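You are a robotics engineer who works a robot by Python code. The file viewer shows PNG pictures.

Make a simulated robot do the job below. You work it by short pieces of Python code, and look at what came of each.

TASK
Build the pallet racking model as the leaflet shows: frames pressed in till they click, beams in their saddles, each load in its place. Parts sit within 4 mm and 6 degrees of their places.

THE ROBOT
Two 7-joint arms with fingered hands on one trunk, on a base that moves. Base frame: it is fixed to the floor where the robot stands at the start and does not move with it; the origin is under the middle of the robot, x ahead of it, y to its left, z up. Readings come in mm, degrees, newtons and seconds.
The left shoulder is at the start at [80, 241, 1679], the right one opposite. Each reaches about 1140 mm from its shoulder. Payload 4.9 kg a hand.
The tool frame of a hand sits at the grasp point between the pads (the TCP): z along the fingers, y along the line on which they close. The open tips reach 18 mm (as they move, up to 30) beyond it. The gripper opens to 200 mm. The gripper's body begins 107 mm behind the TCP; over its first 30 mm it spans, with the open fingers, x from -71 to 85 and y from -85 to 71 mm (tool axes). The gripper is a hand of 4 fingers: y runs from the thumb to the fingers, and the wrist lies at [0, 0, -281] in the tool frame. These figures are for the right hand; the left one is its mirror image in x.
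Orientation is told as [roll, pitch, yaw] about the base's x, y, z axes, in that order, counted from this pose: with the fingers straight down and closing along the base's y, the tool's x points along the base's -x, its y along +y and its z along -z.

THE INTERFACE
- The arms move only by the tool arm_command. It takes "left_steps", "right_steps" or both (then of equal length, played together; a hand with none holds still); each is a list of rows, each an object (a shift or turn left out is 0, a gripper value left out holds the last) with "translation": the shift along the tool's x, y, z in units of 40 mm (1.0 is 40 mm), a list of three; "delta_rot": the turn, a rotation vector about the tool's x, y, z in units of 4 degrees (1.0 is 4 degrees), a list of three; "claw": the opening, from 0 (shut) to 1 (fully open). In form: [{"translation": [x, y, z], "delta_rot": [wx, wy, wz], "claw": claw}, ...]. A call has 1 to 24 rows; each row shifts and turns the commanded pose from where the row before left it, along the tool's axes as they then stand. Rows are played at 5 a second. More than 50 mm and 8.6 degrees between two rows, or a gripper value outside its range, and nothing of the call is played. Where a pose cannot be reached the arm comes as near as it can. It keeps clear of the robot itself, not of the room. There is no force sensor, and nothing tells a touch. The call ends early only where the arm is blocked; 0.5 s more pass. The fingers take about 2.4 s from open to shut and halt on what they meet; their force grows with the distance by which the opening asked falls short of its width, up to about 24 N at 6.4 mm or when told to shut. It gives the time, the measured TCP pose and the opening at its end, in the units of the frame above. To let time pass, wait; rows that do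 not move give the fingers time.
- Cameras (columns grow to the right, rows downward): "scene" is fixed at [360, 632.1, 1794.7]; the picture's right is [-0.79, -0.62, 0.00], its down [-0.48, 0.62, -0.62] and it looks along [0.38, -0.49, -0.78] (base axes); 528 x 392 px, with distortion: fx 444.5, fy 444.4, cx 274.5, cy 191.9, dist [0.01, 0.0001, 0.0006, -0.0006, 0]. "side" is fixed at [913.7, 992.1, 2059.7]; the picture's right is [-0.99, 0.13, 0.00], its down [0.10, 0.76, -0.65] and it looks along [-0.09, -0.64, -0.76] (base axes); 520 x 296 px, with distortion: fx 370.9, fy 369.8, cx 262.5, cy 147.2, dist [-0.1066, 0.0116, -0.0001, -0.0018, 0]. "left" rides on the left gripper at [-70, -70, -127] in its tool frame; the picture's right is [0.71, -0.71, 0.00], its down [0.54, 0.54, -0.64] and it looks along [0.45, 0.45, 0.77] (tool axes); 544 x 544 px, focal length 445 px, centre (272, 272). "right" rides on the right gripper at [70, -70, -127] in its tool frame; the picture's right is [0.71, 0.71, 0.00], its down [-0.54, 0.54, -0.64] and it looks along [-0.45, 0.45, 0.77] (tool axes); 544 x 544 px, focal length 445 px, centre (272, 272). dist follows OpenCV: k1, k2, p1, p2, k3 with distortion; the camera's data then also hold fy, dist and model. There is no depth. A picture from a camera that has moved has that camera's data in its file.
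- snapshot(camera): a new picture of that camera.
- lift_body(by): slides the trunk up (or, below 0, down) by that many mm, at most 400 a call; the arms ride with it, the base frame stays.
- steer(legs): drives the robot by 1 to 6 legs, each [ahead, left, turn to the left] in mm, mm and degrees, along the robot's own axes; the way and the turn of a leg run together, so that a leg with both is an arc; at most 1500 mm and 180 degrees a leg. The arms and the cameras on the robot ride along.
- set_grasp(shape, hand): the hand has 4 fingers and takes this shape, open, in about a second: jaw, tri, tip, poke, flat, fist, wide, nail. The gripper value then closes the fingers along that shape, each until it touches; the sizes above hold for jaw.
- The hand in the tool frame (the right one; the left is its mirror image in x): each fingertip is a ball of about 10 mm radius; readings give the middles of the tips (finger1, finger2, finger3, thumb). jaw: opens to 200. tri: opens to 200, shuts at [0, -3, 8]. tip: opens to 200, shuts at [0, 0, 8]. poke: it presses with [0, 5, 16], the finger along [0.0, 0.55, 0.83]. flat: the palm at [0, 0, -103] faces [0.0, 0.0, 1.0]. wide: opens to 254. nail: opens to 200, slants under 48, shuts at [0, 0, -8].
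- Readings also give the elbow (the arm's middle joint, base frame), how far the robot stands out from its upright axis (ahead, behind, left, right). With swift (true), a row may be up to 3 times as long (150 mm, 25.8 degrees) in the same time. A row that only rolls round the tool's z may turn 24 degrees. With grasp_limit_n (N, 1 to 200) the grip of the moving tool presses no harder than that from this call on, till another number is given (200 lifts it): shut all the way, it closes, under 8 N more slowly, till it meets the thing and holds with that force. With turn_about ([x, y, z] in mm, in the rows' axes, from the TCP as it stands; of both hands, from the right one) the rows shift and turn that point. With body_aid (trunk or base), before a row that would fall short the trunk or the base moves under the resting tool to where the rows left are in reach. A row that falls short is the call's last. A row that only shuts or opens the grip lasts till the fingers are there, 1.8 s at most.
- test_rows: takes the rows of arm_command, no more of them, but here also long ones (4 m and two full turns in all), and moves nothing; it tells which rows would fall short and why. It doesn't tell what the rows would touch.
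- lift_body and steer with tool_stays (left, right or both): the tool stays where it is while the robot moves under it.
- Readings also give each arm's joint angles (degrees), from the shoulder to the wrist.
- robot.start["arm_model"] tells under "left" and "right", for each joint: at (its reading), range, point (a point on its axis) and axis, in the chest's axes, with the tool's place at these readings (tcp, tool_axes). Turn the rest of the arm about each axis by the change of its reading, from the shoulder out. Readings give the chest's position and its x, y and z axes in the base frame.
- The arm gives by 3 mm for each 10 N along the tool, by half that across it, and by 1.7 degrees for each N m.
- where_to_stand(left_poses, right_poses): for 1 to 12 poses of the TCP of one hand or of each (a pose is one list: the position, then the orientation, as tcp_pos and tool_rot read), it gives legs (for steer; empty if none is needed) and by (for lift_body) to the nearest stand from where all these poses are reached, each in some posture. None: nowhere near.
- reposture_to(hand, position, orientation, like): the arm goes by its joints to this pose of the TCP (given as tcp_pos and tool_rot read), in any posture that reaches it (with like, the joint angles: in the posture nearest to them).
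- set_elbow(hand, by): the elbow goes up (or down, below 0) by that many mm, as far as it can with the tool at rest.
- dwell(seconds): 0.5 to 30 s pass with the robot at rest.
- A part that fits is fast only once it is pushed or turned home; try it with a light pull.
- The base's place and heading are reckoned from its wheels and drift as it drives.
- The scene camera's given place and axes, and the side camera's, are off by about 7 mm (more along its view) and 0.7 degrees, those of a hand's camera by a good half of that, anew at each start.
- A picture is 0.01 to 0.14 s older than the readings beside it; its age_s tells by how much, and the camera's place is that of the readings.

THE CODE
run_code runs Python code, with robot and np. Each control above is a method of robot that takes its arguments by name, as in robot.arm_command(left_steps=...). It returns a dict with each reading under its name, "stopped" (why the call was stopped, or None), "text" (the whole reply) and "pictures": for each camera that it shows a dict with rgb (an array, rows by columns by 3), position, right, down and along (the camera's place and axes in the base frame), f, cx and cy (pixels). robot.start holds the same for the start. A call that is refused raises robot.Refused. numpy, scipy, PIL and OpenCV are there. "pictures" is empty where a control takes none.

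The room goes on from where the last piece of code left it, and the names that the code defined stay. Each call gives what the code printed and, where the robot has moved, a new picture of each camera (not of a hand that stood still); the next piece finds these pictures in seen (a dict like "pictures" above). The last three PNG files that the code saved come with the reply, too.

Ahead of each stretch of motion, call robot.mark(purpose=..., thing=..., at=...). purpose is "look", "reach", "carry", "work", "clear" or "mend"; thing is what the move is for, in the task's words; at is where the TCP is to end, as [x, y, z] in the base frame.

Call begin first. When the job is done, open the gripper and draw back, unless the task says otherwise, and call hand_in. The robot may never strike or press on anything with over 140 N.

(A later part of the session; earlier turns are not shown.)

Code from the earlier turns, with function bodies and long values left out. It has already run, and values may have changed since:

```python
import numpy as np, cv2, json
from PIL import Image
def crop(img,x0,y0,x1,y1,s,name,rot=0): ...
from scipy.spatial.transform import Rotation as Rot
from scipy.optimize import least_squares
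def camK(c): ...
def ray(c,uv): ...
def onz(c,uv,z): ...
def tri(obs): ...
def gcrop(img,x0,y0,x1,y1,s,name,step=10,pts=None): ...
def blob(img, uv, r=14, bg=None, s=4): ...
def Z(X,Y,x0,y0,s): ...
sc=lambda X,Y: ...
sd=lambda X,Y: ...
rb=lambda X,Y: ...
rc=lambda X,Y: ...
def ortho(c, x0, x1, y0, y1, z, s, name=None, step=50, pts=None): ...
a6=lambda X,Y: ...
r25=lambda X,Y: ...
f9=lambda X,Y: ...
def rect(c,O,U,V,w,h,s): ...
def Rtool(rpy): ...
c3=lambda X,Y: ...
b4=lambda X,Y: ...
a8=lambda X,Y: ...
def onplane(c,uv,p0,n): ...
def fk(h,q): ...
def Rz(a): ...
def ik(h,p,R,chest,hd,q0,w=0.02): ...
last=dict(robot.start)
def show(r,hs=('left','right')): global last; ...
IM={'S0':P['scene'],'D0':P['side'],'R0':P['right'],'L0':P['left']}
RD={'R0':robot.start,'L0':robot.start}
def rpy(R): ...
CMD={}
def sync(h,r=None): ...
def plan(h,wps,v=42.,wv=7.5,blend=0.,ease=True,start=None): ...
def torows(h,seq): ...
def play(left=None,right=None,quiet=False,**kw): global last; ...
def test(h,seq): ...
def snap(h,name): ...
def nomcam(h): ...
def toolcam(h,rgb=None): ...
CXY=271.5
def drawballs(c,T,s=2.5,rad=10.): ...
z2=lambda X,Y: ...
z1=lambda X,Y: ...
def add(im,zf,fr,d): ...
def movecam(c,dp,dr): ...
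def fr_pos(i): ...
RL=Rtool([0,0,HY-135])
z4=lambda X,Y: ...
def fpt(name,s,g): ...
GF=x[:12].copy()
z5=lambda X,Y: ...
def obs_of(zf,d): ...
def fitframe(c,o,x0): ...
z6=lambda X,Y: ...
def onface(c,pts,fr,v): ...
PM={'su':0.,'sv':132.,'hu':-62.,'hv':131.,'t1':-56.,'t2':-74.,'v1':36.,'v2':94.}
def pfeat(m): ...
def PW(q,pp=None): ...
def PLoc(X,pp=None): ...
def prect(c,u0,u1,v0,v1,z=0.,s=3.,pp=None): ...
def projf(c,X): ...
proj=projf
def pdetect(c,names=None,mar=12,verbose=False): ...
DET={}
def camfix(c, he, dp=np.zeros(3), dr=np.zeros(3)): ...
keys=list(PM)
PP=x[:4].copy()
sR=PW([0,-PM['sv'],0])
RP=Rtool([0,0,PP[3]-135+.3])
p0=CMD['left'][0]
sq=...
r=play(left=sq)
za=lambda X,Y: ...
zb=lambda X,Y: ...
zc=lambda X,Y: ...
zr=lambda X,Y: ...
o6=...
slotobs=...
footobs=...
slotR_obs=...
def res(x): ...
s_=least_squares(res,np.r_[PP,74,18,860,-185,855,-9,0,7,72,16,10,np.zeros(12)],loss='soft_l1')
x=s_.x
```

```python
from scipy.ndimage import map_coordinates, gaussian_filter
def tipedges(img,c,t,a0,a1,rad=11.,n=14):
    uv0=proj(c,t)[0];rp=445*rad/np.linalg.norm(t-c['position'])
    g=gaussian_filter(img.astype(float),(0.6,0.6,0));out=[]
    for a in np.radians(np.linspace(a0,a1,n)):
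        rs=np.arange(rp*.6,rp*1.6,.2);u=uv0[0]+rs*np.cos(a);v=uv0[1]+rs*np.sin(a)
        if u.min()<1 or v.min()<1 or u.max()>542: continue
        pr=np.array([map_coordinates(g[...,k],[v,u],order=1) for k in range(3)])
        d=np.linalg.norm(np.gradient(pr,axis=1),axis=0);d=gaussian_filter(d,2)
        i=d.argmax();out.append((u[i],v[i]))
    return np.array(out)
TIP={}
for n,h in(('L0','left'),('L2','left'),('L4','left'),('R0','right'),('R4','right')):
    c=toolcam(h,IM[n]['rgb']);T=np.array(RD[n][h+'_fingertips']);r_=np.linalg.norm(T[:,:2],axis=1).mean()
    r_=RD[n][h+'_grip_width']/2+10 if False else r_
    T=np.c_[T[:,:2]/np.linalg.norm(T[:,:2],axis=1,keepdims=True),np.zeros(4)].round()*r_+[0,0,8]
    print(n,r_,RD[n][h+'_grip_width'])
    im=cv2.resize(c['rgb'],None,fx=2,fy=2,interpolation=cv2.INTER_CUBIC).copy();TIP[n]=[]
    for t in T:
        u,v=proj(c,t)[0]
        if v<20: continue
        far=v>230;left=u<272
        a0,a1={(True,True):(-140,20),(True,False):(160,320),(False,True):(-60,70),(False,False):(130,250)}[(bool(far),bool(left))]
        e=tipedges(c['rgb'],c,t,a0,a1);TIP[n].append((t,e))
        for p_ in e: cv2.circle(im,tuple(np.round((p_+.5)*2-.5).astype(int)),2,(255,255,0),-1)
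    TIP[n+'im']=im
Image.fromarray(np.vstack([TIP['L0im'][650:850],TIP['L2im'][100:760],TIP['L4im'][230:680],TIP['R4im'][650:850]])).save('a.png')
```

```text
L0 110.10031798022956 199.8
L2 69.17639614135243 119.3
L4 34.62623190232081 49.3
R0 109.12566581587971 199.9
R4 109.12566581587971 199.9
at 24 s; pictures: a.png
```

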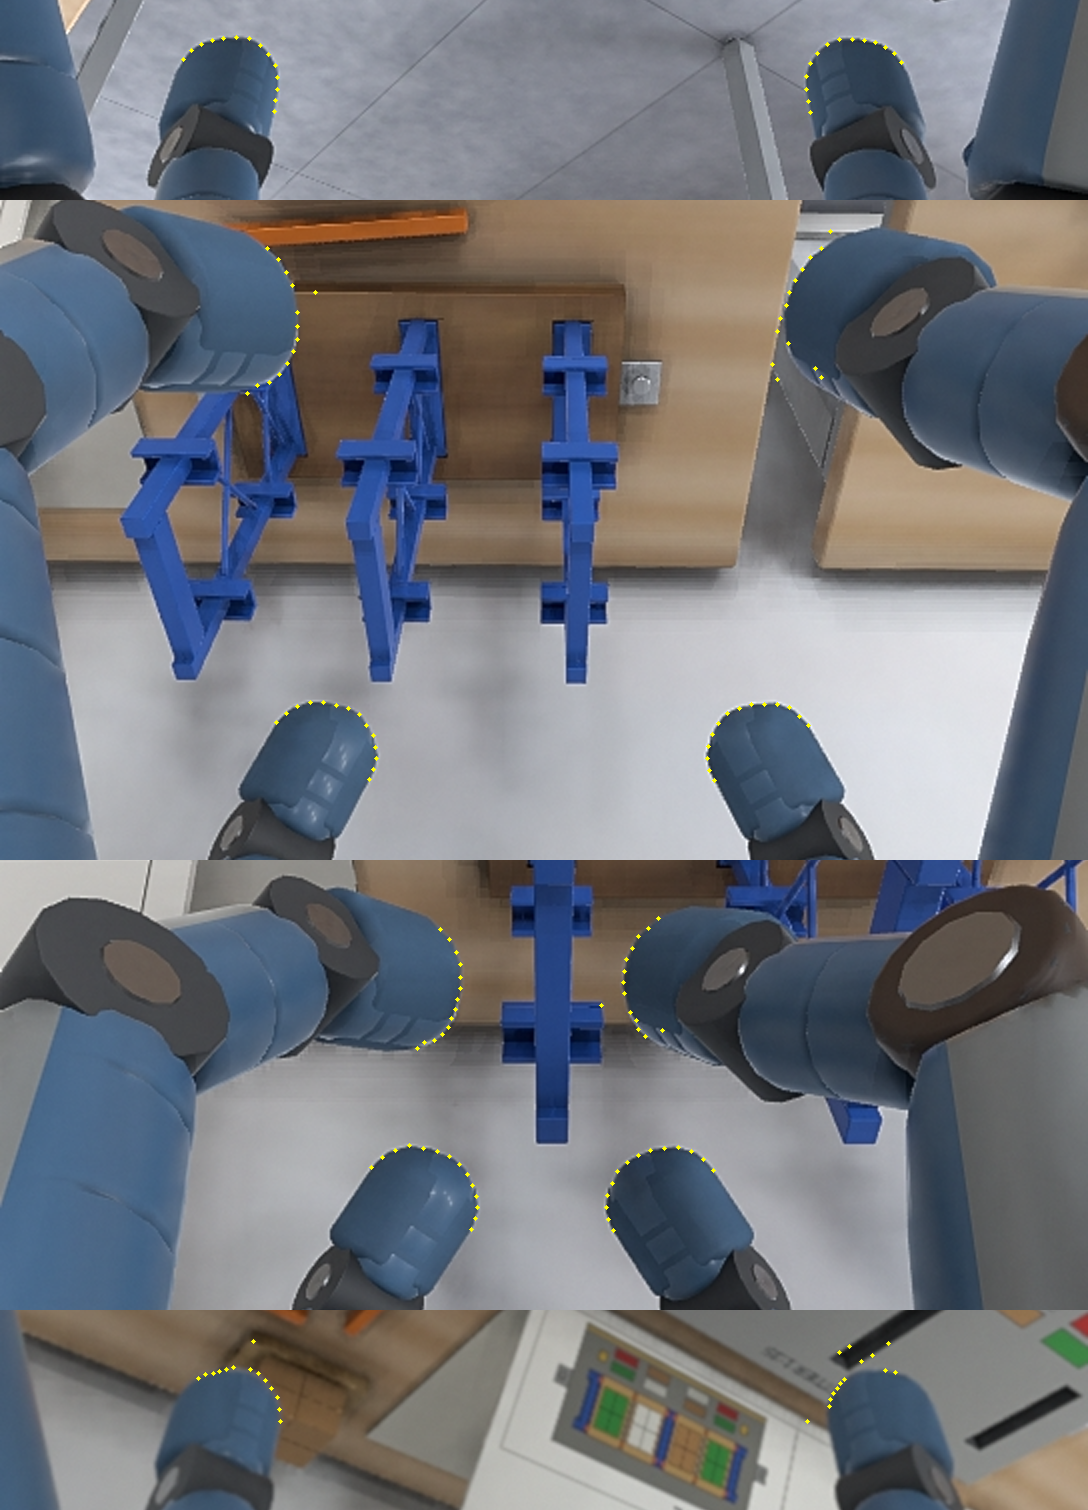

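```python
# better right edges: median over pictures with the same opening
med=np.median(np.array([IM[n]['rgb'] for n in('R0','R1','R2','R4')]),0)
sdv=np.array([IM[n]['rgb'].astype(float) for n in('R0','R1','R2','R4')])
blue=(sdv[...,2]-sdv[...,0]).min(0)
cR=toolcam('right');TIP['R']=[]
for t,(a0,a1) in(([-109.9,0,8],(-140,20)),([0,109.9,8],(160,320))):
    TIP['R'].append((np.array(t,float),tipedges(np.dstack([np.clip((sdv[...,2]-sdv[...,0]).mean(0),-30,60)]*3),cR,np.array(t,float),a0,a1)))
def tipres(h,he,rho,names,dz=0):
    c=camfix(toolcam(h),he);out=[]
    for n in names:
        for t,e in TIP[n]:
            if h=='left':
                t=np.r_[t[:2]/np.linalg.norm(t[:2])*(RD[n]['left_grip_width']/2+10),8]
            p,v=ray(c,e);d=t+[0,0,dz]-p
            out+=list((np.linalg.norm(d-(v@d)[:,None]*v,axis=1)-rho)/.4)
    return np.array(out)
def res(x): return np.r_[tipres('left',x[:6],x[12],['L0','L2','L4']),tipres('right',x[6:12],x[12],['R']),x[:6]/[3,3,6,.3,.3,.3],x[6:12]/[3,3,6,.3,.3,.3]]
s_=least_squares(res,np.r_[np.zeros(12),11.5],loss='cauchy');x=s_.x
print(x[:6].round(2),x[6:12].round(2),x[12],np.median(abs(s_.fun)))
print(np.sqrt(np.diag(np.linalg.inv(s_.jac.T@s_.jac))).round(2))
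HEc={'left':x[:6].copy(),'right':x[6:12].copy()}
for h in HEc: print(h,(camfix(toolcam(h),HEc[h])['position']).round(1))
```

```text
[ 0.46  2.99 -1.83  0.25 -0.03 -0.13] [-2.07 -2.52  3.9   0.06 -0.04  0.05] 11.522935934322728 0.8637784517416347
[0.58 0.83 0.51 0.24 0.17 0.11 1.3  1.2  0.62 0.32 0.3  0.1  0.11]
left [ -68.9  -69.5 -130.3]
right [  68.1  -71.1 -122.4]
at 24 s; pictures: none, as the robot has not moved
```

```python
def cam(n):
    h={'L':'left','R':'right'}[n[0]];c=IM[n];r=RD[n]
    if h+'_tcp_pos' not in r: return camfix(c,HEc[h])
    Rt=Rtool(r[h+'_tool_rot']);pt=np.array(r[h+'_tcp_pos']);pn,Rn=nomcam(h)
    Rc=np.array([c['right'],c['down'],c['along']]).T;U_,_,V_=np.linalg.svd(Rc);Rc=U_@V_
    R2=Rc@Rn;p2=c['position']-R2@pn
    Rm=Rot.from_matrix([Rt,R2]).mean().as_matrix();pm=(pt+p2)/2
    o=dict(c);o['position']=pm+Rm@pn;o['right'],o['down'],o['along']=(Rm@Rn.T).T;o['cx']=o['cy']=CXY
    o=camfix(o,HEc[h]);o['tp']=pm;o['tR']=Rm
    return o
def box(u0,u1,v0,v1,z0,z1): return np.array([[u0,v0,z0],[u1,v1,z1]],float)
def frame_model(L=73.,H=180.,su=32.5,fw=17.4,z1=49.5):
    B=[box(-L/2,L/2,-fw/2,fw/2,-10,0),box(-L/2,-L/2+8,-4,4,0,H),box(L/2-8,L/2,-4,4,0,H),box(-L/2+8,L/2-8,-4,4,H-17.5,H-4)]
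    for s in(-1,1):
        for zb in(z1,z1+80):
            u=s*su;B+=[box(u-7,u+7,-14,14,zb,zb+2),box(u-7,u-5,-14,14,zb+2,zb+10),box(u+5,u+7,-14,14,zb+2,zb+10)]
    return np.array(B)
def rayhit(B,o,d):
    # nearest hit distance of rays (o, d[n]) on boxes
    with np.errstate(divide='ignore',invalid='ignore'):
        t0=(B[None,:,0]-o)/d[:,None];t1=(B[None,:,1]-o)/d[:,None]
    a=np.minimum(t0,t1).max(2);b=np.maximum(t0,t1).min(2)
    return np.where((a<=b)&(b>0),a,np.inf).min(1)
def edgepts(B,step=1.5):
    Ps=[];Ts=[]
    for lo,hi in B:
        for ax in range(3):
            Ln=hi[ax]-lo[ax]
            if Ln<2.5: continue
            o=[k for k in range(3) if k!=ax];n=max(2,int((Ln-1.4)/step)+1)
            for a in(lo[o[0]],hi[o[0]]):
                for b in(lo[o[1]],hi[o[1]]):
                    q=np.zeros((n,3));q[:,ax]=np.linspace(lo[ax]+.9,hi[ax]-.9,n);q[:,o[0]]=a;q[:,o[1]]=b
                    Ps.append(q);Ts.append(np.tile(np.eye(3)[ax],(n,1)))
    return np.vstack(Ps),np.vstack(Ts)
def Rof(x): return Rz(x[5])@Rot.from_euler('xy',x[3:5],degrees=True).as_matrix()
def silh(c,B,x,step=1.5):
    R=Rof(x);Pq,T=edgepts(B,step);W=x[:3]+Pq@R.T
    uv=proj(c,W);t=proj(c,W+T@R.T*.5)-uv;nt=np.linalg.norm(t,axis=1);t/=nt[:,None]+1e-9;n=np.c_[-t[:,1],t[:,0]]
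    o=R.T@(c['position']-x[:3]);hit=[]
    for s in(.25,-.25,2.5,-2.5): hit.append(np.isfinite(rayhit(B,o,ray(c,uv+s*n)[1]@R)))
    pos=~hit[0]&hit[1]&~hit[2];neg=hit[0]&~hit[1]&~hit[3]
    n[neg]*=-1;hh,ww=c['rgb'].shape[:2]
    k=(pos|neg)&(nt>.1)&(uv[:,0]>4)&(uv[:,1]>4)&(uv[:,0]<ww-5)&(uv[:,1]<hh-5)&((W-c['position'])@c['along']>20)
    return np.nonzero(k)[0],uv[k],n[k]
def isblue(p): return (p[...,2]-p[...,1])/(p.sum(-1)+25)>.17
def isorange(p): return ((p[...,0]-p[...,1])/(p.sum(-1)+15)>.175)&(p[...,1]>p[...,2]*1.35)
def findedge(c,uv,n,colf,rng):
    g=c['rgb'].astype(float);ss=np.arange(-rng-3,rng+3.01,.25)
    q=uv[:,None]+ss[None,:,None]*n[:,None];t=np.c_[-n[:,1],n[:,0]][:,None]
    pr=sum(np.stack([map_coordinates(g[...,k],[(q+a*t)[...,1],(q+a*t)[...,0]],order=1,mode='nearest') for k in range(3)],-1) for a in(-.7,0,.7))/3
    d=np.linalg.norm(gaussian_filter(pr,(0,2.2,0),order=(0,1,0)),axis=2)*4
    col=colf(pr);ok=np.zeros_like(col);ok[:,9:-9]=col[:,:-18]&~col[:,18:];ok[:,:12]=False;ok[:,-12:]=False
    pk=np.zeros_like(ok);pk[:,1:-1]=(d[:,1:-1]>=d[:,:-2])&(d[:,1:-1]>=d[:,2:])
    sc_=d*(ok&pk);i=sc_.argmax(1);ar=np.arange(len(i));good=sc_[ar,i]>6
    i=np.clip(i,1,len(ss)-2);a,b,c_=d[ar,i-1],d[ar,i],d[ar,i+1]
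    off=ss[i]+.25*.5*(a-c_)/(a-2*b+c_-1e-9)
    return off,good
def fitobj(cams,model,x0,colf,free=None,rngs=(6,4,2.5,2),prior=None,step=1.5,draw=None,mask=None):
    """x=[x,y,z,roll,pitch,yaw,*shape]; model(*shape)->boxes"""
    x=np.array(x0,float);free=list(range(len(x))) if free is None else list(free);xp=x.copy()
    for rng in rngs:
        ob=[];B0=model(*x[6:])
        for c in cams:
            k,uv,n=silh(c,B0,x,step)
            if len(k)==0: ob.append((c,k,uv,n));continue
            off,good=findedge(c,uv,n,colf,rng)
            if mask: good&=mask(c,uv,k)
            ob.append((c,k[good],(uv+off[:,None]*n)[good],n[good]))
        P0,T0=edgepts(B0,step)
        # carry edge points with their box when the shape changes
        cnt=[len(edgepts(b[None],step)[0]) for b in B0];bi=np.repeat(np.arange(len(B0)),cnt);fr=(P0-B0[bi,0])/(B0[bi,1]-B0[bi,0])
        def f(y):
            z=x.copy();z[free]=y;B=model(*z[6:]);Pq=B[bi,0]+fr*(B[bi,1]-B[bi,0]);W=z[:3]+Pq@Rof(z).T
            out=[((proj(c,W[k])-e)*n).sum(1)/.4 for c,k,e,n in ob if len(k)]
            out.append(((z-xp)/(np.array(prior) if prior is not None else 30.))[free])
            return np.concatenate(out)
        s=least_squares(f,x[free],loss='soft_l1');x[free]=s.x
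    sg=np.zeros(len(x));sg[free]=np.sqrt(np.diag(np.linalg.inv(s.jac.T@s.jac)))
    info='n=%s med=%.2fpx sig=%s'%([len(o[1]) for o in ob],np.median(abs(s.fun))*.4,sg.round(2).tolist())
    if draw: drawfit(cams,model(*x[6:]),x,draw)
    return x,info
def drawfit(cams,B,x,name,hmax=700):
    tiles=[]
    for c in cams:
        k,uv,n=silh(c,B,x,1.5)
        if len(k)==0: continue
        x0,y0=np.maximum(uv.min(0)-15,0).astype(int);x1,y1=(uv.max(0)+15).astype(int)
        im=c['rgb'][y0:y1,x0:x1];s=min(6,hmax/im.shape[0],1300/len(cams)/im.shape[1])
        im=cv2.resize(im,None,fx=s,fy=s,interpolation=cv2.INTER_CUBIC).copy()
        for p_ in uv: cv2.circle(im,tuple(np.round((p_-[x0,y0]+.5)*s-.5).astype(int)),1,(255,255,0),-1)
        tiles.append(im)
    H_=max(t.shape[0] for t in tiles)
    Image.fromarray(np.hstack([np.pad(t,((0,H_-t.shape[0]),(0,4),(0,0))) for t in tiles])).save(name)
xx,info=fitobj([cam('L6')],frame_model,[867,-194,855,-11.3,-1.8,2.2],isblue,draw='a.png');print(xx.round(1),info)
xr,info=fitobj([cam('R6')],frame_model,[867,-194,855,-11.3,-1.8,2.2],isblue,rngs=(12,8,5,3,2),draw='b.png');print(xr.round(1),info)
```

```text
[ 866.8 -190.3  856.2  -10.4   -2.5    2.2] n=[252] med=0.31px sig=[0.07, 0.04, 0.13, 0.02, 0.03, 0.04]
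[ 865.8 -189.7  856.1  -10.4   -3.1    1.6] n=[428] med=0.43px sig=[0.15, 0.24, 0.25, 0.1, 0.08, 0.15]
at 24 s; pictures: a.png, b.png
```

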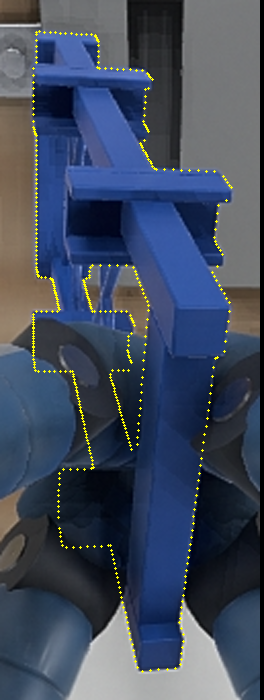

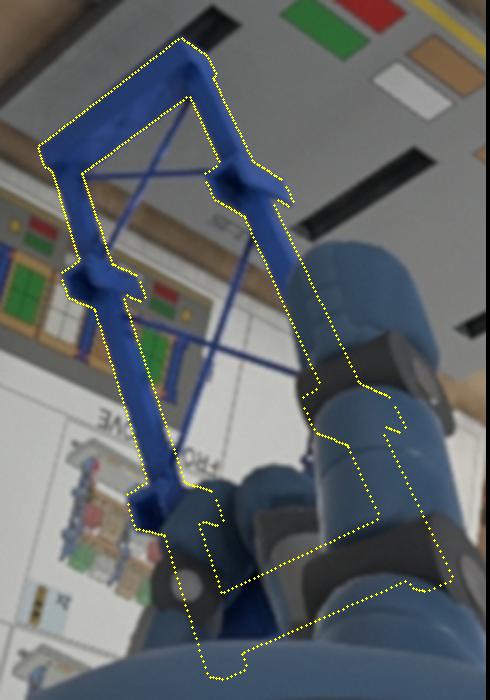

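```python
CO={'L6':slotobs,'R6':slotR_obs}
SL=[73.5,18.7]
def fitplate(names,fixpm=False):
    global PP
    cams={n:cam(n) for n in names}
    def res(x):
        pp=x[:4];m=dict(zip(keys,np.r_[0,x[4:11]]));f=pfeat(m);out=[]
        for i,n in enumerate(names):
            d=x[13+6*i:19+6*i];c=movecam(cams[n],d[:3],d[3:])
            ks=list(DET.get(n,{}))
            if ks: out+=list(((proj(c,PW([[f[k][0],f[k][1],0] for k in ks],pp))-np.array([DET[n][k] for k in ks]))/.3).ravel())
            for (j,a,b),uv in CO.get(n,[]): out+=list((proj(c,PW([a*x[11]/2,j*m['sv']+b*x[12]/2,0],pp))[0]-uv)/(.4 if n[0]=='L' else 1))
            out+=list(d/np.array([3,3,1,.2,.2,.3] if n in('R0','R1') else [1,1,1,.2,.2,.2]))
        return np.r_[out,(x[11:13]-SL)/3]
    s=least_squares(res,np.r_[PP,[PM[k] for k in keys[1:]],SL,np.zeros(6*len(names))],loss='soft_l1');x=s.x
    print('plate',x[:4].round(2),dict(zip(keys[1:],x[4:11].round(1).tolist())),x[11:13].round(1),np.sqrt(np.mean(s.fun**2)).round(2),np.sqrt(np.diag(np.linalg.inv(s.jac.T@s.jac)))[:5].round(1))
    print({n:x[13+6*i:19+6*i].round(1).tolist() for i,n in enumerate(names)})
    PP=x[:4].copy();PM.update(dict(zip(keys[1:],x[4:11])));SL[:]=x[11:13]
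fitplate(['R0','R1','R3','R4','R6','L6'])
c=cam('L6');print(c['tp'],CMD['left'][0])
print(PLoc(onz(c,[uv for _,uv in slotobs],PP[2])).round(1))
print(PLoc(xx[:3]).round(1))
```

```text
plate [844.73 -32.24 810.92   6.77] {'sv': 131.7, 'hu': -62.6, 'hv': 131.8, 't1': -56.0, 't2': -74.4, 'v1': 36.8, 'v2': 94.9} [73.  18.8] 0.37 [1.1 1.9 2.  0.1 0.7]
{'R0': [-1.8, -1.3, -0.0, 0.1, -0.0, -0.3], 'R1': [0.2, -0.6, -0.4, 0.1, -0.1, -0.1], 'R3': [0.4, 0.1, -0.4, -0.0, -0.2, 0.0], 'R4': [0.1, -0.1, -0.1, 0.1, -0.2, 0.0], 'R6': [0.0, 0.3, 0.2, 0.2, -0.1, -0.0], 'L6': [-0.5, -0.1, 0.6, 0.0, 0.1, 0.0]}
[ 861.13734207 -160.19973218 1016.53554061] [ 860.37020162 -158.99718498 1018.        ]
[[ -35.8 -141.2    0. ]
 [ -35.9 -122.5    0. ]
 [ -35.8  -10.     0. ]
 [ -35.8    9.     0. ]
 [  37.1  -10.2    0. ]
 [  37.1    8.8    0. ]]
[   3.3 -159.5   45.3]
at 24 s; pictures: none, as the robot has not moved
```

```python
def retarget(h,x,pos,R):
    # hand command that takes the held thing from pose x to (pos,R)
    dR=R@Rof(x).T;p,Q=CMD[h]
    return np.array(pos)+dR@(p-x[:3]),dR@Q
p1,R1=retarget('left',xx,PW([.6,-131.8,18]),Rz(PP[3]));print(p1,rpy(R1))
r=play(left=plan('left',[(p1,R1)],v=10,wv=3.5))
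def framecheck(tag,x0,slot,right=True):
    snap('left','L'+tag);cl=cam('L'+tag)
    x,info=fitobj([cl],frame_model,x0,isblue,rngs=(10,6,4,2.5,2),draw='a.png');print('L',PLoc(x[:3]).round(1)-[0,slot*PM['sv'],0],(x[3:]-[0,0,PP[3]]).round(1),info)
    if right:
        snap('right','R'+tag);cr=cam('R'+tag)
        y,info=fitobj([cr],frame_model,x,isblue,rngs=(6,4,2.5,2));print('R',PLoc(y[:3]).round(1)-[0,slot*PM['sv'],0],(y[3:]-[0,0,PP[3]]).round(1),info)
    return x
x7=framecheck('7',np.r_[PW([.6,-131.8,18]),0,0,PP[3]],-1)
gcrop(IM['L7']['rgb'],200,0,360,190,5,'b.png')
gcrop(IM['R7']['rgb'],310,220,450,350,6,'c.png')
```

```text
[ 862.49710516 -161.21495594  993.82493033] [  -8.64858515    6.38780274 -123.52352045]
 t=25.7 l cmd [ 862.5 -161.2  993.8] err [ 0.2 -3.   0.1] [ 0.1 -0.1 -0.2] w 0.7 el [ 682  141 1382] q [-20  46 -63  51  39 -90  32]
 NOTE ["left joints allow a turn about the tool's z of: [210.0, -150.0]"]
L [ 0.5         0.60925509 19.6       ] [ 0.7 -0.2  0.4] n=[93] med=0.38px sig=[0.12, 0.17, 0.16, 0.06, 0.05, 0.07]
R [  0.1        -10.39074491  19.8       ] [-3.6 -0.5 -0.7] n=[450] med=0.36px sig=[0.14, 0.23, 0.27, 0.07, 0.06, 0.1]
at 26 s; pictures: scene, left, side, a.png, b.png, c.png
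```

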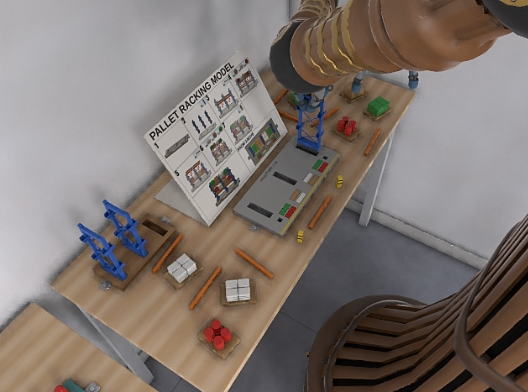

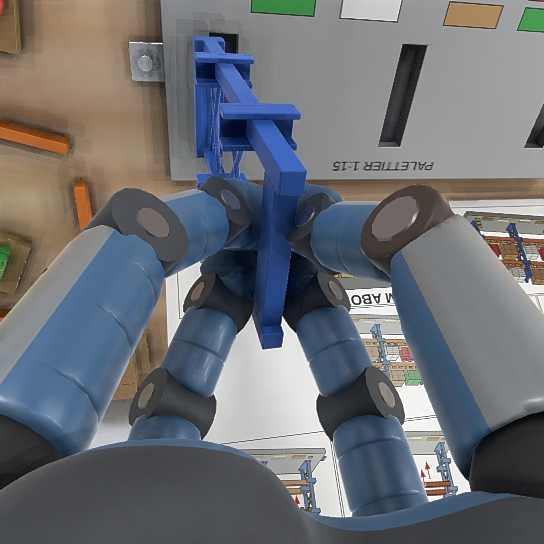

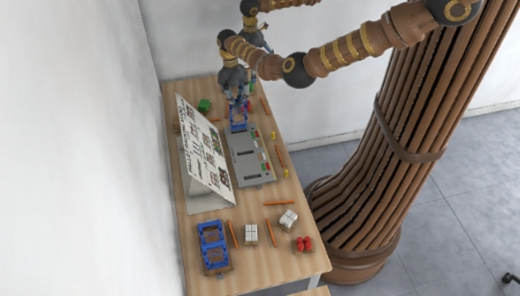

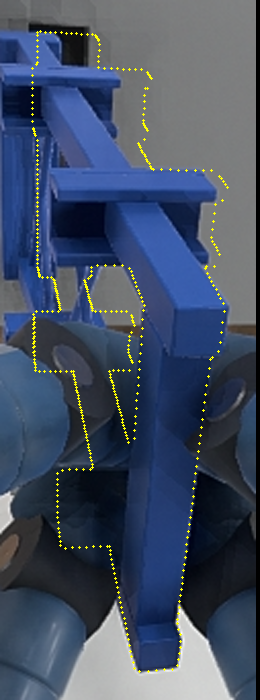

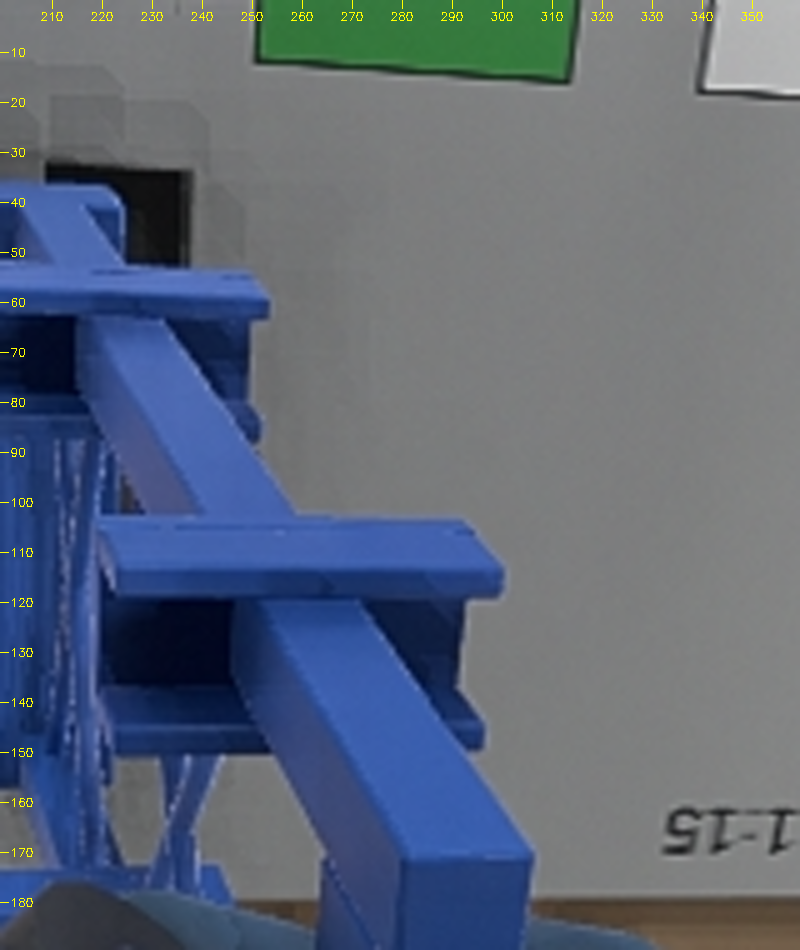

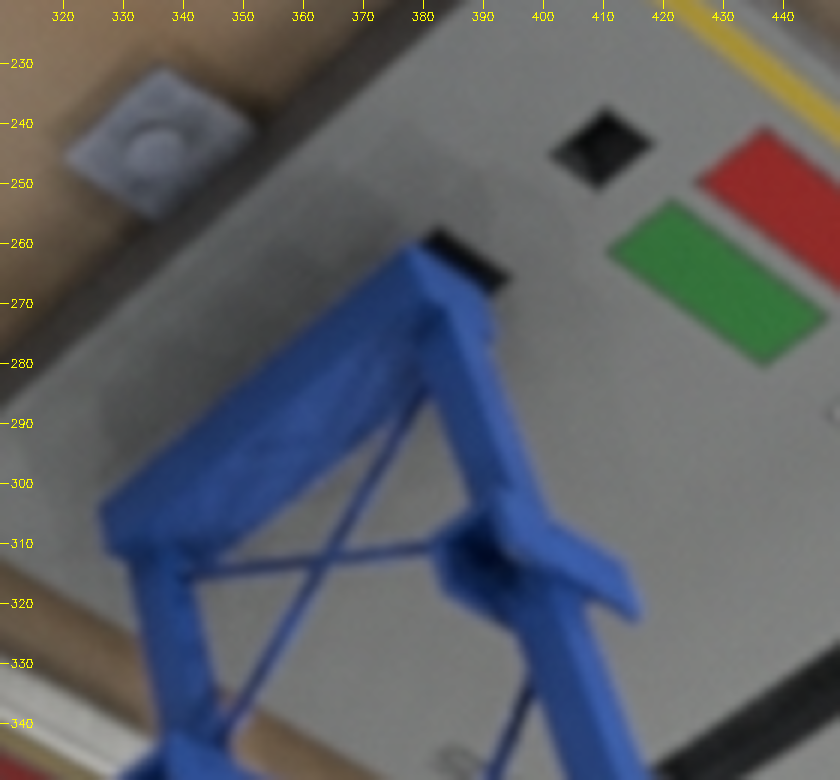

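```python
TAG=[7.0,20.0]
def plate_edges():
    Ps=[];Ns=[];Ks=[]
    for k,(u,v,hu,hv,col) in pfeat(PM).items():
        if k.startswith('slot'): hu,hv=SL[0]/2,SL[1]/2
        elif k.startswith('hole'): hu=hv=5.8
        else: hu,hv=TAG
        for s in(-1,1):
            for t in np.arange(-hu+1.5,hu-1.4,2.): Ps.append([u+t,v+s*hv,0]);Ns.append([0,s,0]);Ks.append((k,col))
            for t in np.arange(-hv+1.5,hv-1.4,2.): Ps.append([u+s*hu,v+t,0]);Ns.append([s,0,0]);Ks.append((k,col))
    return np.array(Ps,float),np.array(Ns,float),Ks
def regplate(c,verbose=True,pr=(1.2,.2)):
    Pq,Nq,Ks=plate_edges();W=PW(Pq);Nw=Nq@Rz(PP[3]).T;Tw=np.cross(Nw,[0,0,1.]);col=np.array([k[1] for k in Ks]);istag=np.array([k[0][0] in'ab' for k in Ks])
    d=np.zeros(7);g=c['rgb'].astype(float)
    for rng in(6,3,2):
        cc=movecam(c,d[:3],d[3:6]);uv=proj(cc,W);t=proj(cc,W+Tw*.5)-uv;t/=np.linalg.norm(t,axis=1)[:,None];n=np.c_[-t[:,1],t[:,0]]
        n*=np.sign(((proj(cc,W+Nw*.5)-uv)*n).sum(1))[:,None]
        ss=np.arange(-rng-3,rng+3.01,.25);q=uv[:,None]+ss[None,:,None]*n[:,None]
        pr_=np.stack([map_coordinates(g[...,k],[q[...,1],q[...,0]],order=1,mode='constant',cval=0) for k in range(3)],-1)
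        r_,g_,b_=pr_.transpose(2,0,1);lum=pr_.mean(2)
        grey=(np.ptp(pr_,axis=2)<20)&(lum>72)&(lum<175)
        ins=np.select([col[:,None]==k for k in'kgrbw'],[(lum<62)&(np.ptp(pr_,axis=2)<22)&(lum>3),(g_-r_>30)&(g_-b_>25),(r_-g_>55)&(abs(g_-b_)<22),(r_-b_>35)&(r_-g_<55)&(g_>b_+15),(lum>150)&(np.ptp(pr_,axis=2)<20)],False).astype(bool)
        feat=np.select([col[:,None]==k for k in'kgrbw'],[-lum,g_-(r_+b_)/2,r_-g_,r_-b_,lum])
        dd=-gaussian_filter(feat,(0,2.2),order=(0,1))*4
        ok=np.zeros_like(grey);ok[:,10:-10]=ins[:,:-20]&grey[:,20:];ok[:,:12]=ok[:,-12:]=False
        pk=np.zeros_like(ok);pk[:,1:-1]=(dd[:,1:-1]>=dd[:,:-2])&(dd[:,1:-1]>=dd[:,2:])
        sc_=dd*(ok&pk);i=sc_.argmax(1);good=(sc_.max(1)>6)&(uv>5).all(1)&(uv<538).all(1)&((W-cc['position'])@cc['along']>20)
        e=(uv+ss[i][:,None]*n)[good]
        if good.sum()<12: print('  plate not seen');return c
        def f(y): return np.r_[((proj(movecam(c,y[:3],y[3:6]),W[good]+Nw[good]*(istag[good]*y[6])[:,None])-e)*n[good]).sum(1)/.6,y[:3]/pr[0],y[3:6]/pr[1],y[6]/1.]
        s=least_squares(f,d,loss='linear' if False else (lambda z: np.where(np.arange(len(z))<good.sum(),np.array([2*(np.sqrt(1+z)-1),(1+z)**-.5,-.5*(1+z)**-1.5]),np.array([z,np.ones_like(z),0*z]))));d=s.x
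    if verbose: print('  reg n=%d'%good.sum(),d.round(2).tolist(),'med %.2f'%(np.median(abs(s.fun))*.6))
    o=movecam(c,d[:3],d[3:6]);o['reg']=d;return o
def rel(x,slot=0): return np.r_[PLoc(x[:3])-[0,slot*PM['sv'],0],x[3:5],x[5]-PP[3],x[6:]].round(1).tolist()
cl=regplate(cam('L7'));cr=regplate(cam('R7'))
x0=np.r_[PW([0,-142,19.8]),-3.6,-.5,PP[3]-.7]
for cs in([cl],[cr],[cl,cr]):
    x7,info=fitobj(cs,frame_model,x0,isblue,rngs=(4,2.5,2));print(rel(x7,-1),info)
```

```text
reg n=207 [-0.5, 0.34, 0.1, 0.13, -0.06, -0.09, -0.4] med 0.22
  reg n=510 [0.19, 0.35, -0.99, 0.24, -0.15, 0.02, -0.44] med 0.19
[0.8, -9.7, 19.9, -2.9, -0.3, -0.1] n=[256] med=0.40px sig=[0.07, 0.05, 0.13, 0.02, 0.03, 0.05]
[1.2, -8.8, 20.4, -3.4, -0.7, -0.7] n=[451] med=0.36px sig=[0.14, 0.24, 0.27, 0.07, 0.06, 0.1]
[0.4, -9.8, 21.5, -2.8, -0.5, -0.0] n=[253, 447] med=0.47px sig=[0.05, 0.05, 0.08, 0.02, 0.02, 0.05]
at 26 s; pictures: none, as the robot has not moved
```

```python
def nudge(h,d,dR=None,about=None,v=5.,claw=None,**kw):
    p,R=CMD[h];d=Rz(PP[3])@np.array(d,float)
    if dR is not None:
        M=Rz(PP[3])@Rot.from_rotvec(np.radians(dR)).as_matrix()@Rz(PP[3]).T;a=p if about is None else np.array(about)
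        p=a+M@(p-a);R=M@R
    return play(**{h:plan(h,[(p+d,R,claw)],v=v,wv=3)},**kw)
def framecheck(tag,x0,slot,draw=None,right=True,rngs=(6,4,2.5,2)):
    snap('left','L'+tag);cs=[regplate(cam('L'+tag),False)]
    if right: snap('right','R'+tag);cs.append(regplate(cam('R'+tag),False))
    out=[]
    for c in cs:
        x,info=fitobj([c],frame_model,x0,isblue,rngs=rngs);print(rel(x,slot),info);out.append(x)
    if draw: drawfit(cs,frame_model(),out[0],draw,500)
    return out[0]
r=nudge('left',[-.8,10.1,-7])
x8=framecheck('8',np.r_[PW([0,-PM['sv']+.5,13]),x7[3:]],-1)
gcrop(IM['L8']['rgb'],185,15,275,175,6,'b.png')
```

```text
t=27.4 l cmd [ 860.5 -151.3  986.8] err [-0.  -2.3 -0.2] [ 0.  -0.2 -0.2] w 0.7 el [ 679  154 1371] q [-18  44 -63  53  38 -90  32]
 NOTE ["left joints allow a turn about the tool's z of: [210.0, -150.0]"]
[-1.4, 0.7, 13.5, -3.2, -0.2, -0.1] n=[256] med=0.32px sig=[0.06, 0.04, 0.13, 0.02, 0.03, 0.05]
[-1.0, 1.7, 14.2, -3.7, -0.6, -0.9] n=[435] med=0.45px sig=[0.14, 0.25, 0.27, 0.1, 0.08, 0.13]
at 27 s; pictures: scene, left, side, b.png
```

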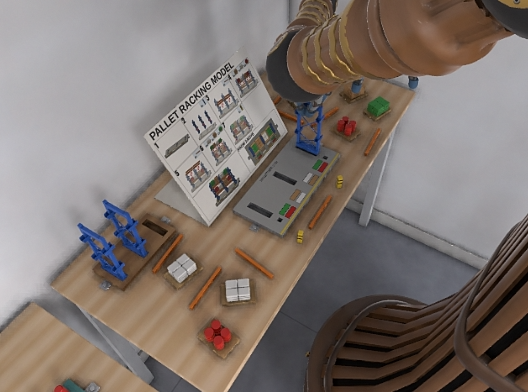

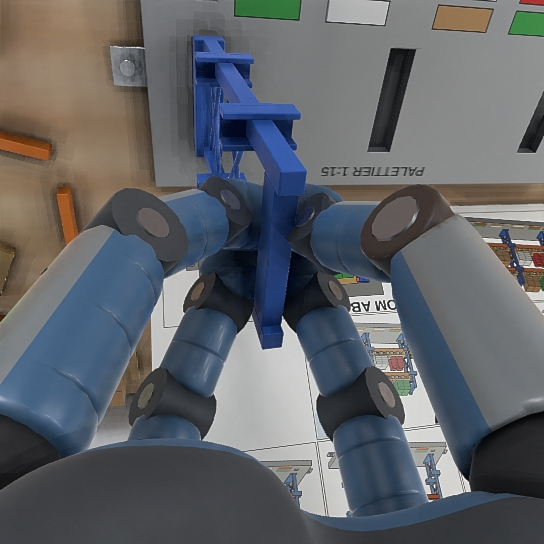

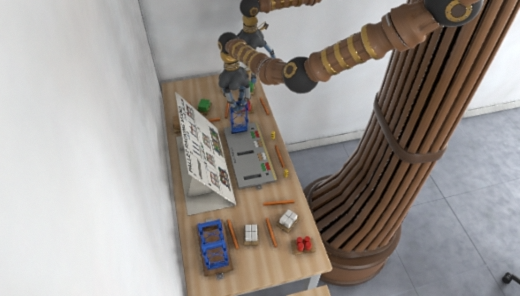

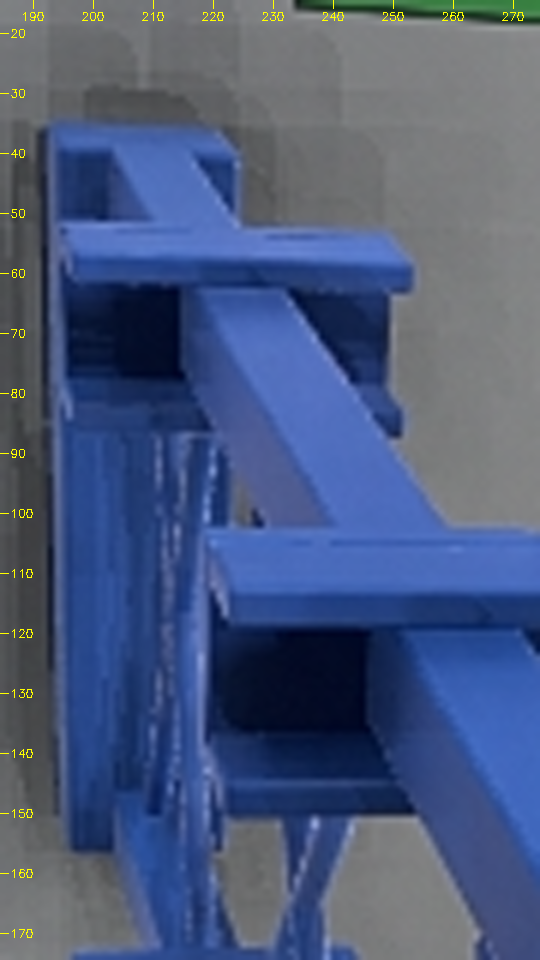

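```python
def dv(d): return Rz(PP[3])@np.array(d,float)
p,R=CMD['left']
r=play(left=plan('left',[(p+dv([1.1,-.3,-1.5]),R),(p+dv([1.1,-.3,-9]),R)],v=2.5,ease=False))
print(r['left_fingertips'])
x9=framecheck('9',np.r_[PW([0,-PM['sv']+.5,5]),x8[3:]],-1)
gcrop(IM['L9']['rgb'],180,15,275,175,5,'b.png')
gcrop(IM['R9']['rgb'],310,230,430,340,6,'c.png')
```

```text
t=28.7 l cmd [ 861.6 -151.4  977.8] err [-0.9 -2.8 -0. ] [ 0.1 -0.1 -0.3] w 0.7 el [ 678  148 1374] q [-20  45 -63  50  38 -88  31]
 NOTE ["left joints allow a turn about the tool's z of: [210.0, -150.0]"]
[[-8.9, -1.5, 7.2], [-1.7, 9.4, 10.4], [7.5, -0.3, 8.7], [0.4, -10.8, 7.3]]
[1.9, 3.3, -1.8, -1.9, -0.6, -0.1] n=[257] med=0.43px sig=[0.07, 0.05, 0.14, 0.02, 0.03, 0.05]
[3.4, 4.9, 2.2, -2.4, -1.4, -1.5] n=[445] med=0.31px sig=[0.18, 0.3, 0.35, 0.11, 0.08, 0.12]
at 29 s; pictures: scene, left, side, b.png, c.png
```

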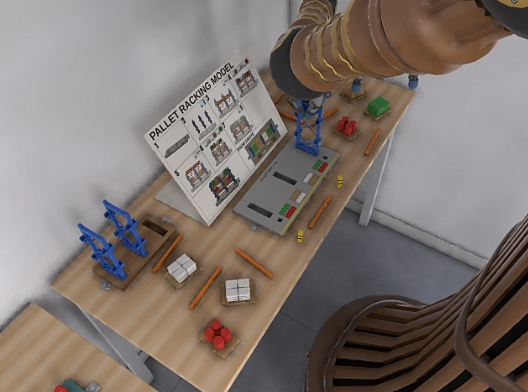

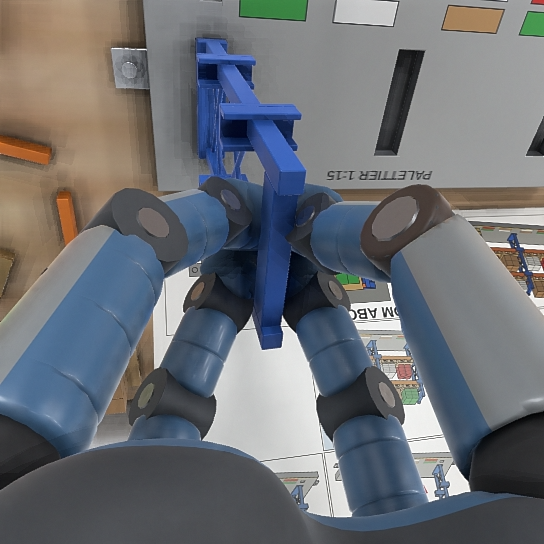

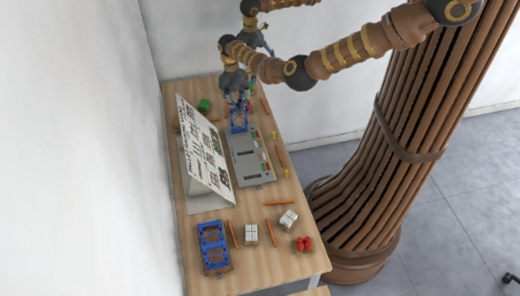

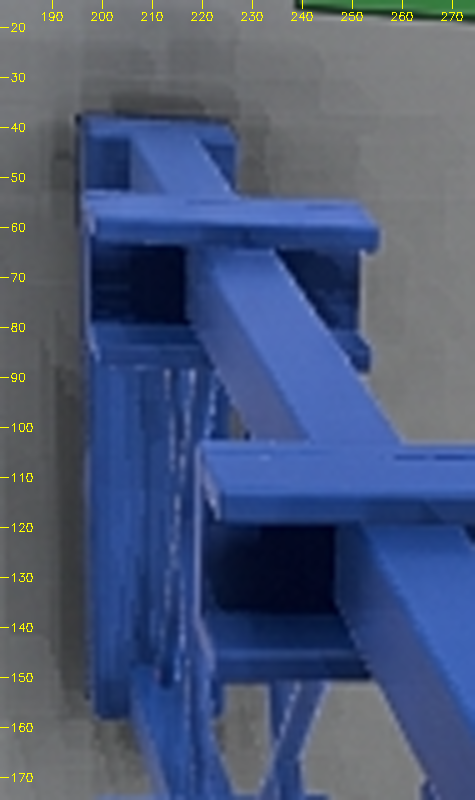

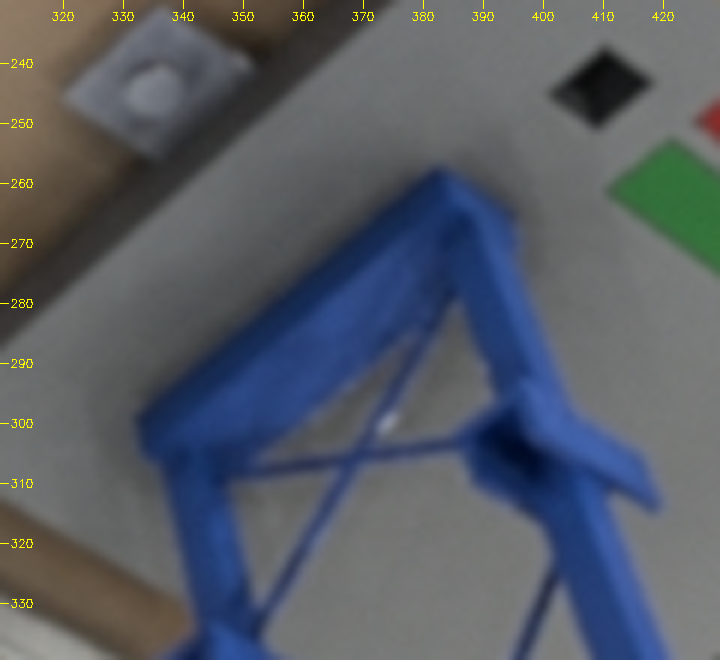

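```python
def frame_top():
    B=frame_model();B[0,0,2]=-.5;return B
def framecheck(tag,x0,slot,draw=None,right=True,rngs=(6,4,2.5,2),inside=False,new=True):
    if new:
        snap('left','L'+tag)
        if right: snap('right','R'+tag)
    cs=[regplate(cam('L'+tag),False)]+([regplate(cam('R'+tag),False)] if right else [])
    out=[];mod=frame_top if inside else frame_model
    mask=(lambda c,uv,k: edgepts(mod())[0][k,2]>8) if inside else None
    for c in cs:
        x,info=fitobj([c],mod,x0,isblue,rngs=rngs,mask=mask);print(rel(x,slot),info);out.append(x)
    if draw: drawfit(cs,mod(),out[0],draw,500)
    return out[0]
x9=framecheck('9',np.r_[PW([0,-PM['sv']+.5,5]),x8[3:]],-1,inside=True,new=False)
_=framecheck('8',x8,-1,inside=True,new=False)
```

```text
[1.5, 3.1, -1.6, -2.0, -0.5, -0.1] n=[181] med=0.41px sig=[0.1, 0.08, 0.13, 0.03, 0.04, 0.05]
[1.8, 2.5, 4.1, -3.1, -1.0, -1.2] n=[327] med=0.36px sig=[0.18, 0.35, 0.29, 0.18, 0.12, 0.14]
[-1.5, 0.7, 13.5, -3.2, -0.2, -0.1] n=[184] med=0.40px sig=[0.1, 0.09, 0.13, 0.03, 0.04, 0.05]
[-0.6, 2.4, 13.7, -3.6, -0.6, -1.2] n=[322] med=0.42px sig=[0.18, 0.36, 0.28, 0.21, 0.14, 0.15]
at 29 s; pictures: none, as the robot has not moved
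```

```python
for n in('L7','L8','L9'):
    c=cam(n);cc=regplate(c);print(n,c['tp'].round(1),RD[n]['cmd'][0].round(1))
    x,info=fitobj([c],frame_top,x8 if n!='L9' else np.r_[PW([0,-PM['sv']+.5,5]),x8[3:]],isblue,rngs=(6,4,2.5,2)) if n!='L7' else (x7,'');print(rel(x,-1),(c['tR'].T@(x[:3]-c['tp'])).round(1))
drawfit([cam('L9')],frame_top(),x,'a.png',900)
```

```text
reg n=207 [-0.5, 0.34, 0.1, 0.13, -0.06, -0.09, -0.4] med 0.22
L7 [ 862.9 -163.8  993.4] [ 862.5 -161.2  993.8]
[0.4, -9.8, 21.5, -2.8, -0.5, -0.0] [-26.2  27.7 156.7]
  reg n=222 [-1.16, -0.11, 0.35, 0.16, -0.02, -0.01, -0.37] med 0.16
L8 [ 860.5 -152.5  986.7] [ 860.5 -151.3  986.8]
[-2.0, -1.0, 13.2, -3.7, 0.4, -0.1] [-29.3  28.3 157.8]
  reg n=216 [0.1, -1.2, -6.29, 0.78, 0.07, 0.05, -0.43] med 0.24
L9 [ 861.7 -153.9  978. ] [ 861.6 -151.4  977.8]
[0.5, -0.3, 4.3, -2.9, -0.1, -0.2] [-26.7  28.3 158.3]
at 29 s; pictures: a.png
```

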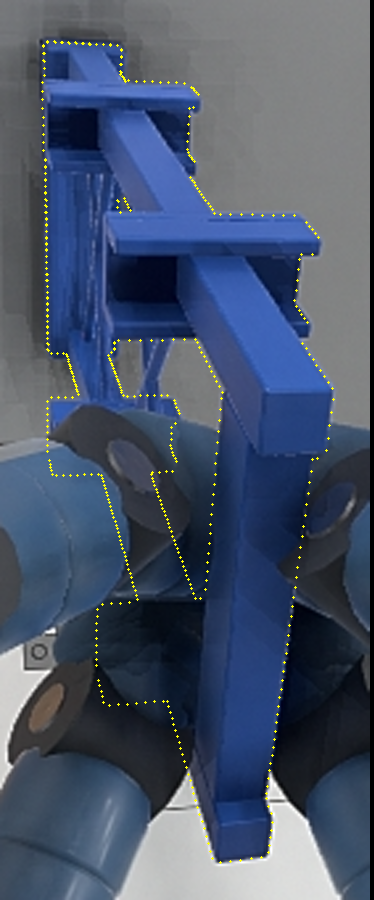

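```python
SKIP={'slotR'}
_pe=plate_edges
def plate_edges():
    Pq,Nq,Ks=_pe();k=np.array([a[0] not in SKIP for a in Ks]);return Pq[k],Nq[k],[a for a,b in zip(Ks,k) if b]
robot.mark(purpose='work',thing='frame',at=(CMD['left'][0]+dv([0,-7,-8])).tolist())
p,R=CMD['left']
r=play(left=plan('left',[(p+dv([0,-7,-2]),R),(p+dv([0,-7,-8]),R)],v=3,ease=False))
print(r['left_fingertips'])
x10=framecheck('10',np.r_[PW([0,-PM['sv'],1]),0,0,PP[3]],-1,inside=True)
gcrop(IM['L10']['rgb'],190,15,285,175,5,'b.png')
gcrop(IM['R10']['rgb'],310,230,430,340,6,'c.png')
```

```text
t=30.1 l cmd [ 862.5 -158.4  969.8] err [-0.1 -2.5  0.9] [ 0.1 -0.1 -0.3] w 0.7 el [ 675  133 1380] q [-22  45 -62  47  39 -87  30]
 NOTE ["left joints allow a turn about the tool's z of: [210.0, -150.0]"]
[[-8.8, -1.8, 5.4], [-1.7, 9.4, 10.4], [7.5, -0.3, 8.7], [0.4, -10.8, 7.3]]
[0.7, 0.2, -0.8, -0.4, -0.5, 0.3] n=[178] med=0.37px sig=[0.1, 0.08, 0.15, 0.03, 0.05, 0.05]
[2.3, 2.5, -1.4, -0.7, -1.0, -0.6] n=[346] med=0.41px sig=[0.19, 0.38, 0.35, 0.11, 0.08, 0.13]
at 30 s; pictures: scene, left, side, b.png, c.png
```

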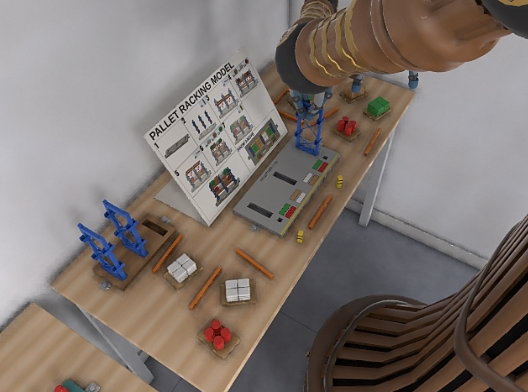

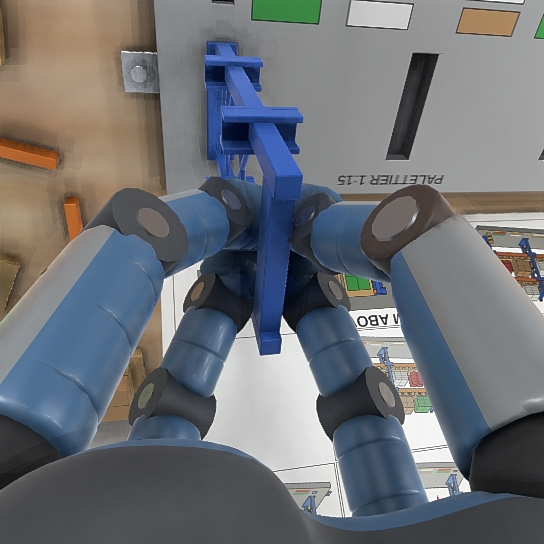

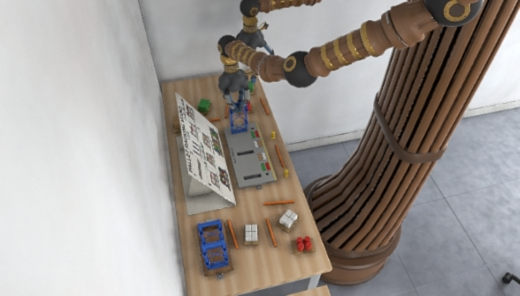

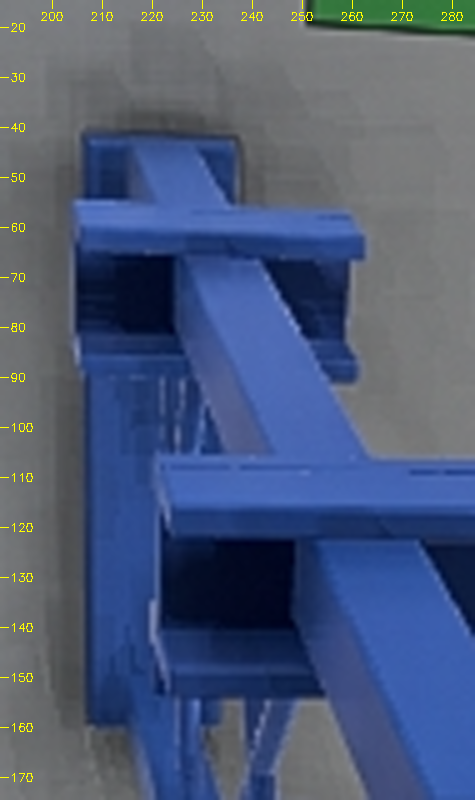

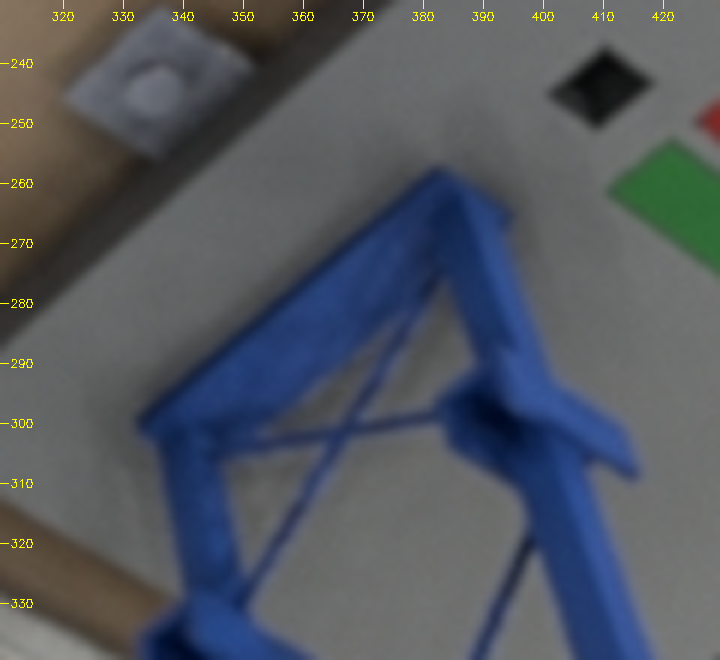

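```python
RP=Rtool([0,0,PP[3]-135])
def cur(h):
    return np.array(last[h+'_tcp_pos'])
top=PW([0,-PM['sv'],176.5]);print(top)
off=np.array([0,1.5,0]) # command minus actual
p,R=CMD['left']
robot.mark(purpose='work',thing='frame',at=(top+[0,0,8]).tolist())
sq=[(p,R,.25)]+plan('left',[(top+off+[0,0,32],RP)],v=14,wv=4)
sq+=[(sq[-1][0],RP,0.)]
r=play(left=sq);print(r['left_fingertips'])
x11=framecheck('11',np.r_[PW([0,-PM['sv'],0]),0,0,PP[3]],-1,inside=True)
print(PLoc(cam('L11')['tp']))
```

```text
[ 860.25391975 -163.02884952  987.42378138]
 t=34.8 l cmd [ 860.3 -161.5 1019.4] err [-1.1 -1.9  0.7] [ 0.2 -0.1  0.3] w 0.3 el [ 673  210 1350] q [ -8  40 -66  69  36 -88  29]
 NOTE ["left joints allow a turn about the tool's z of: [210.0, -160.0]"]
[[-6.1, 3.0, 9.2], [0.1, 14.7, 4.9], [8.9, 3.1, 8.5], [-0.4, -8.3, 8.8]]
[4.2, 1.2, -34.2, 0.8, 3.4, -4.0] n=[79] med=0.30px sig=[0.39, 0.11, 1.13, 0.09, 0.14, 0.09]
[13.0, 23.5, -42.4, -8.7, 3.9, -12.1] n=[47] med=0.47px sig=[0.91, 1.98, 1.81, 0.51, 0.16, 0.53]
[  -0.33705714 -131.11461753  209.2740063 ]
at 35 s; pictures: scene, left, side
```

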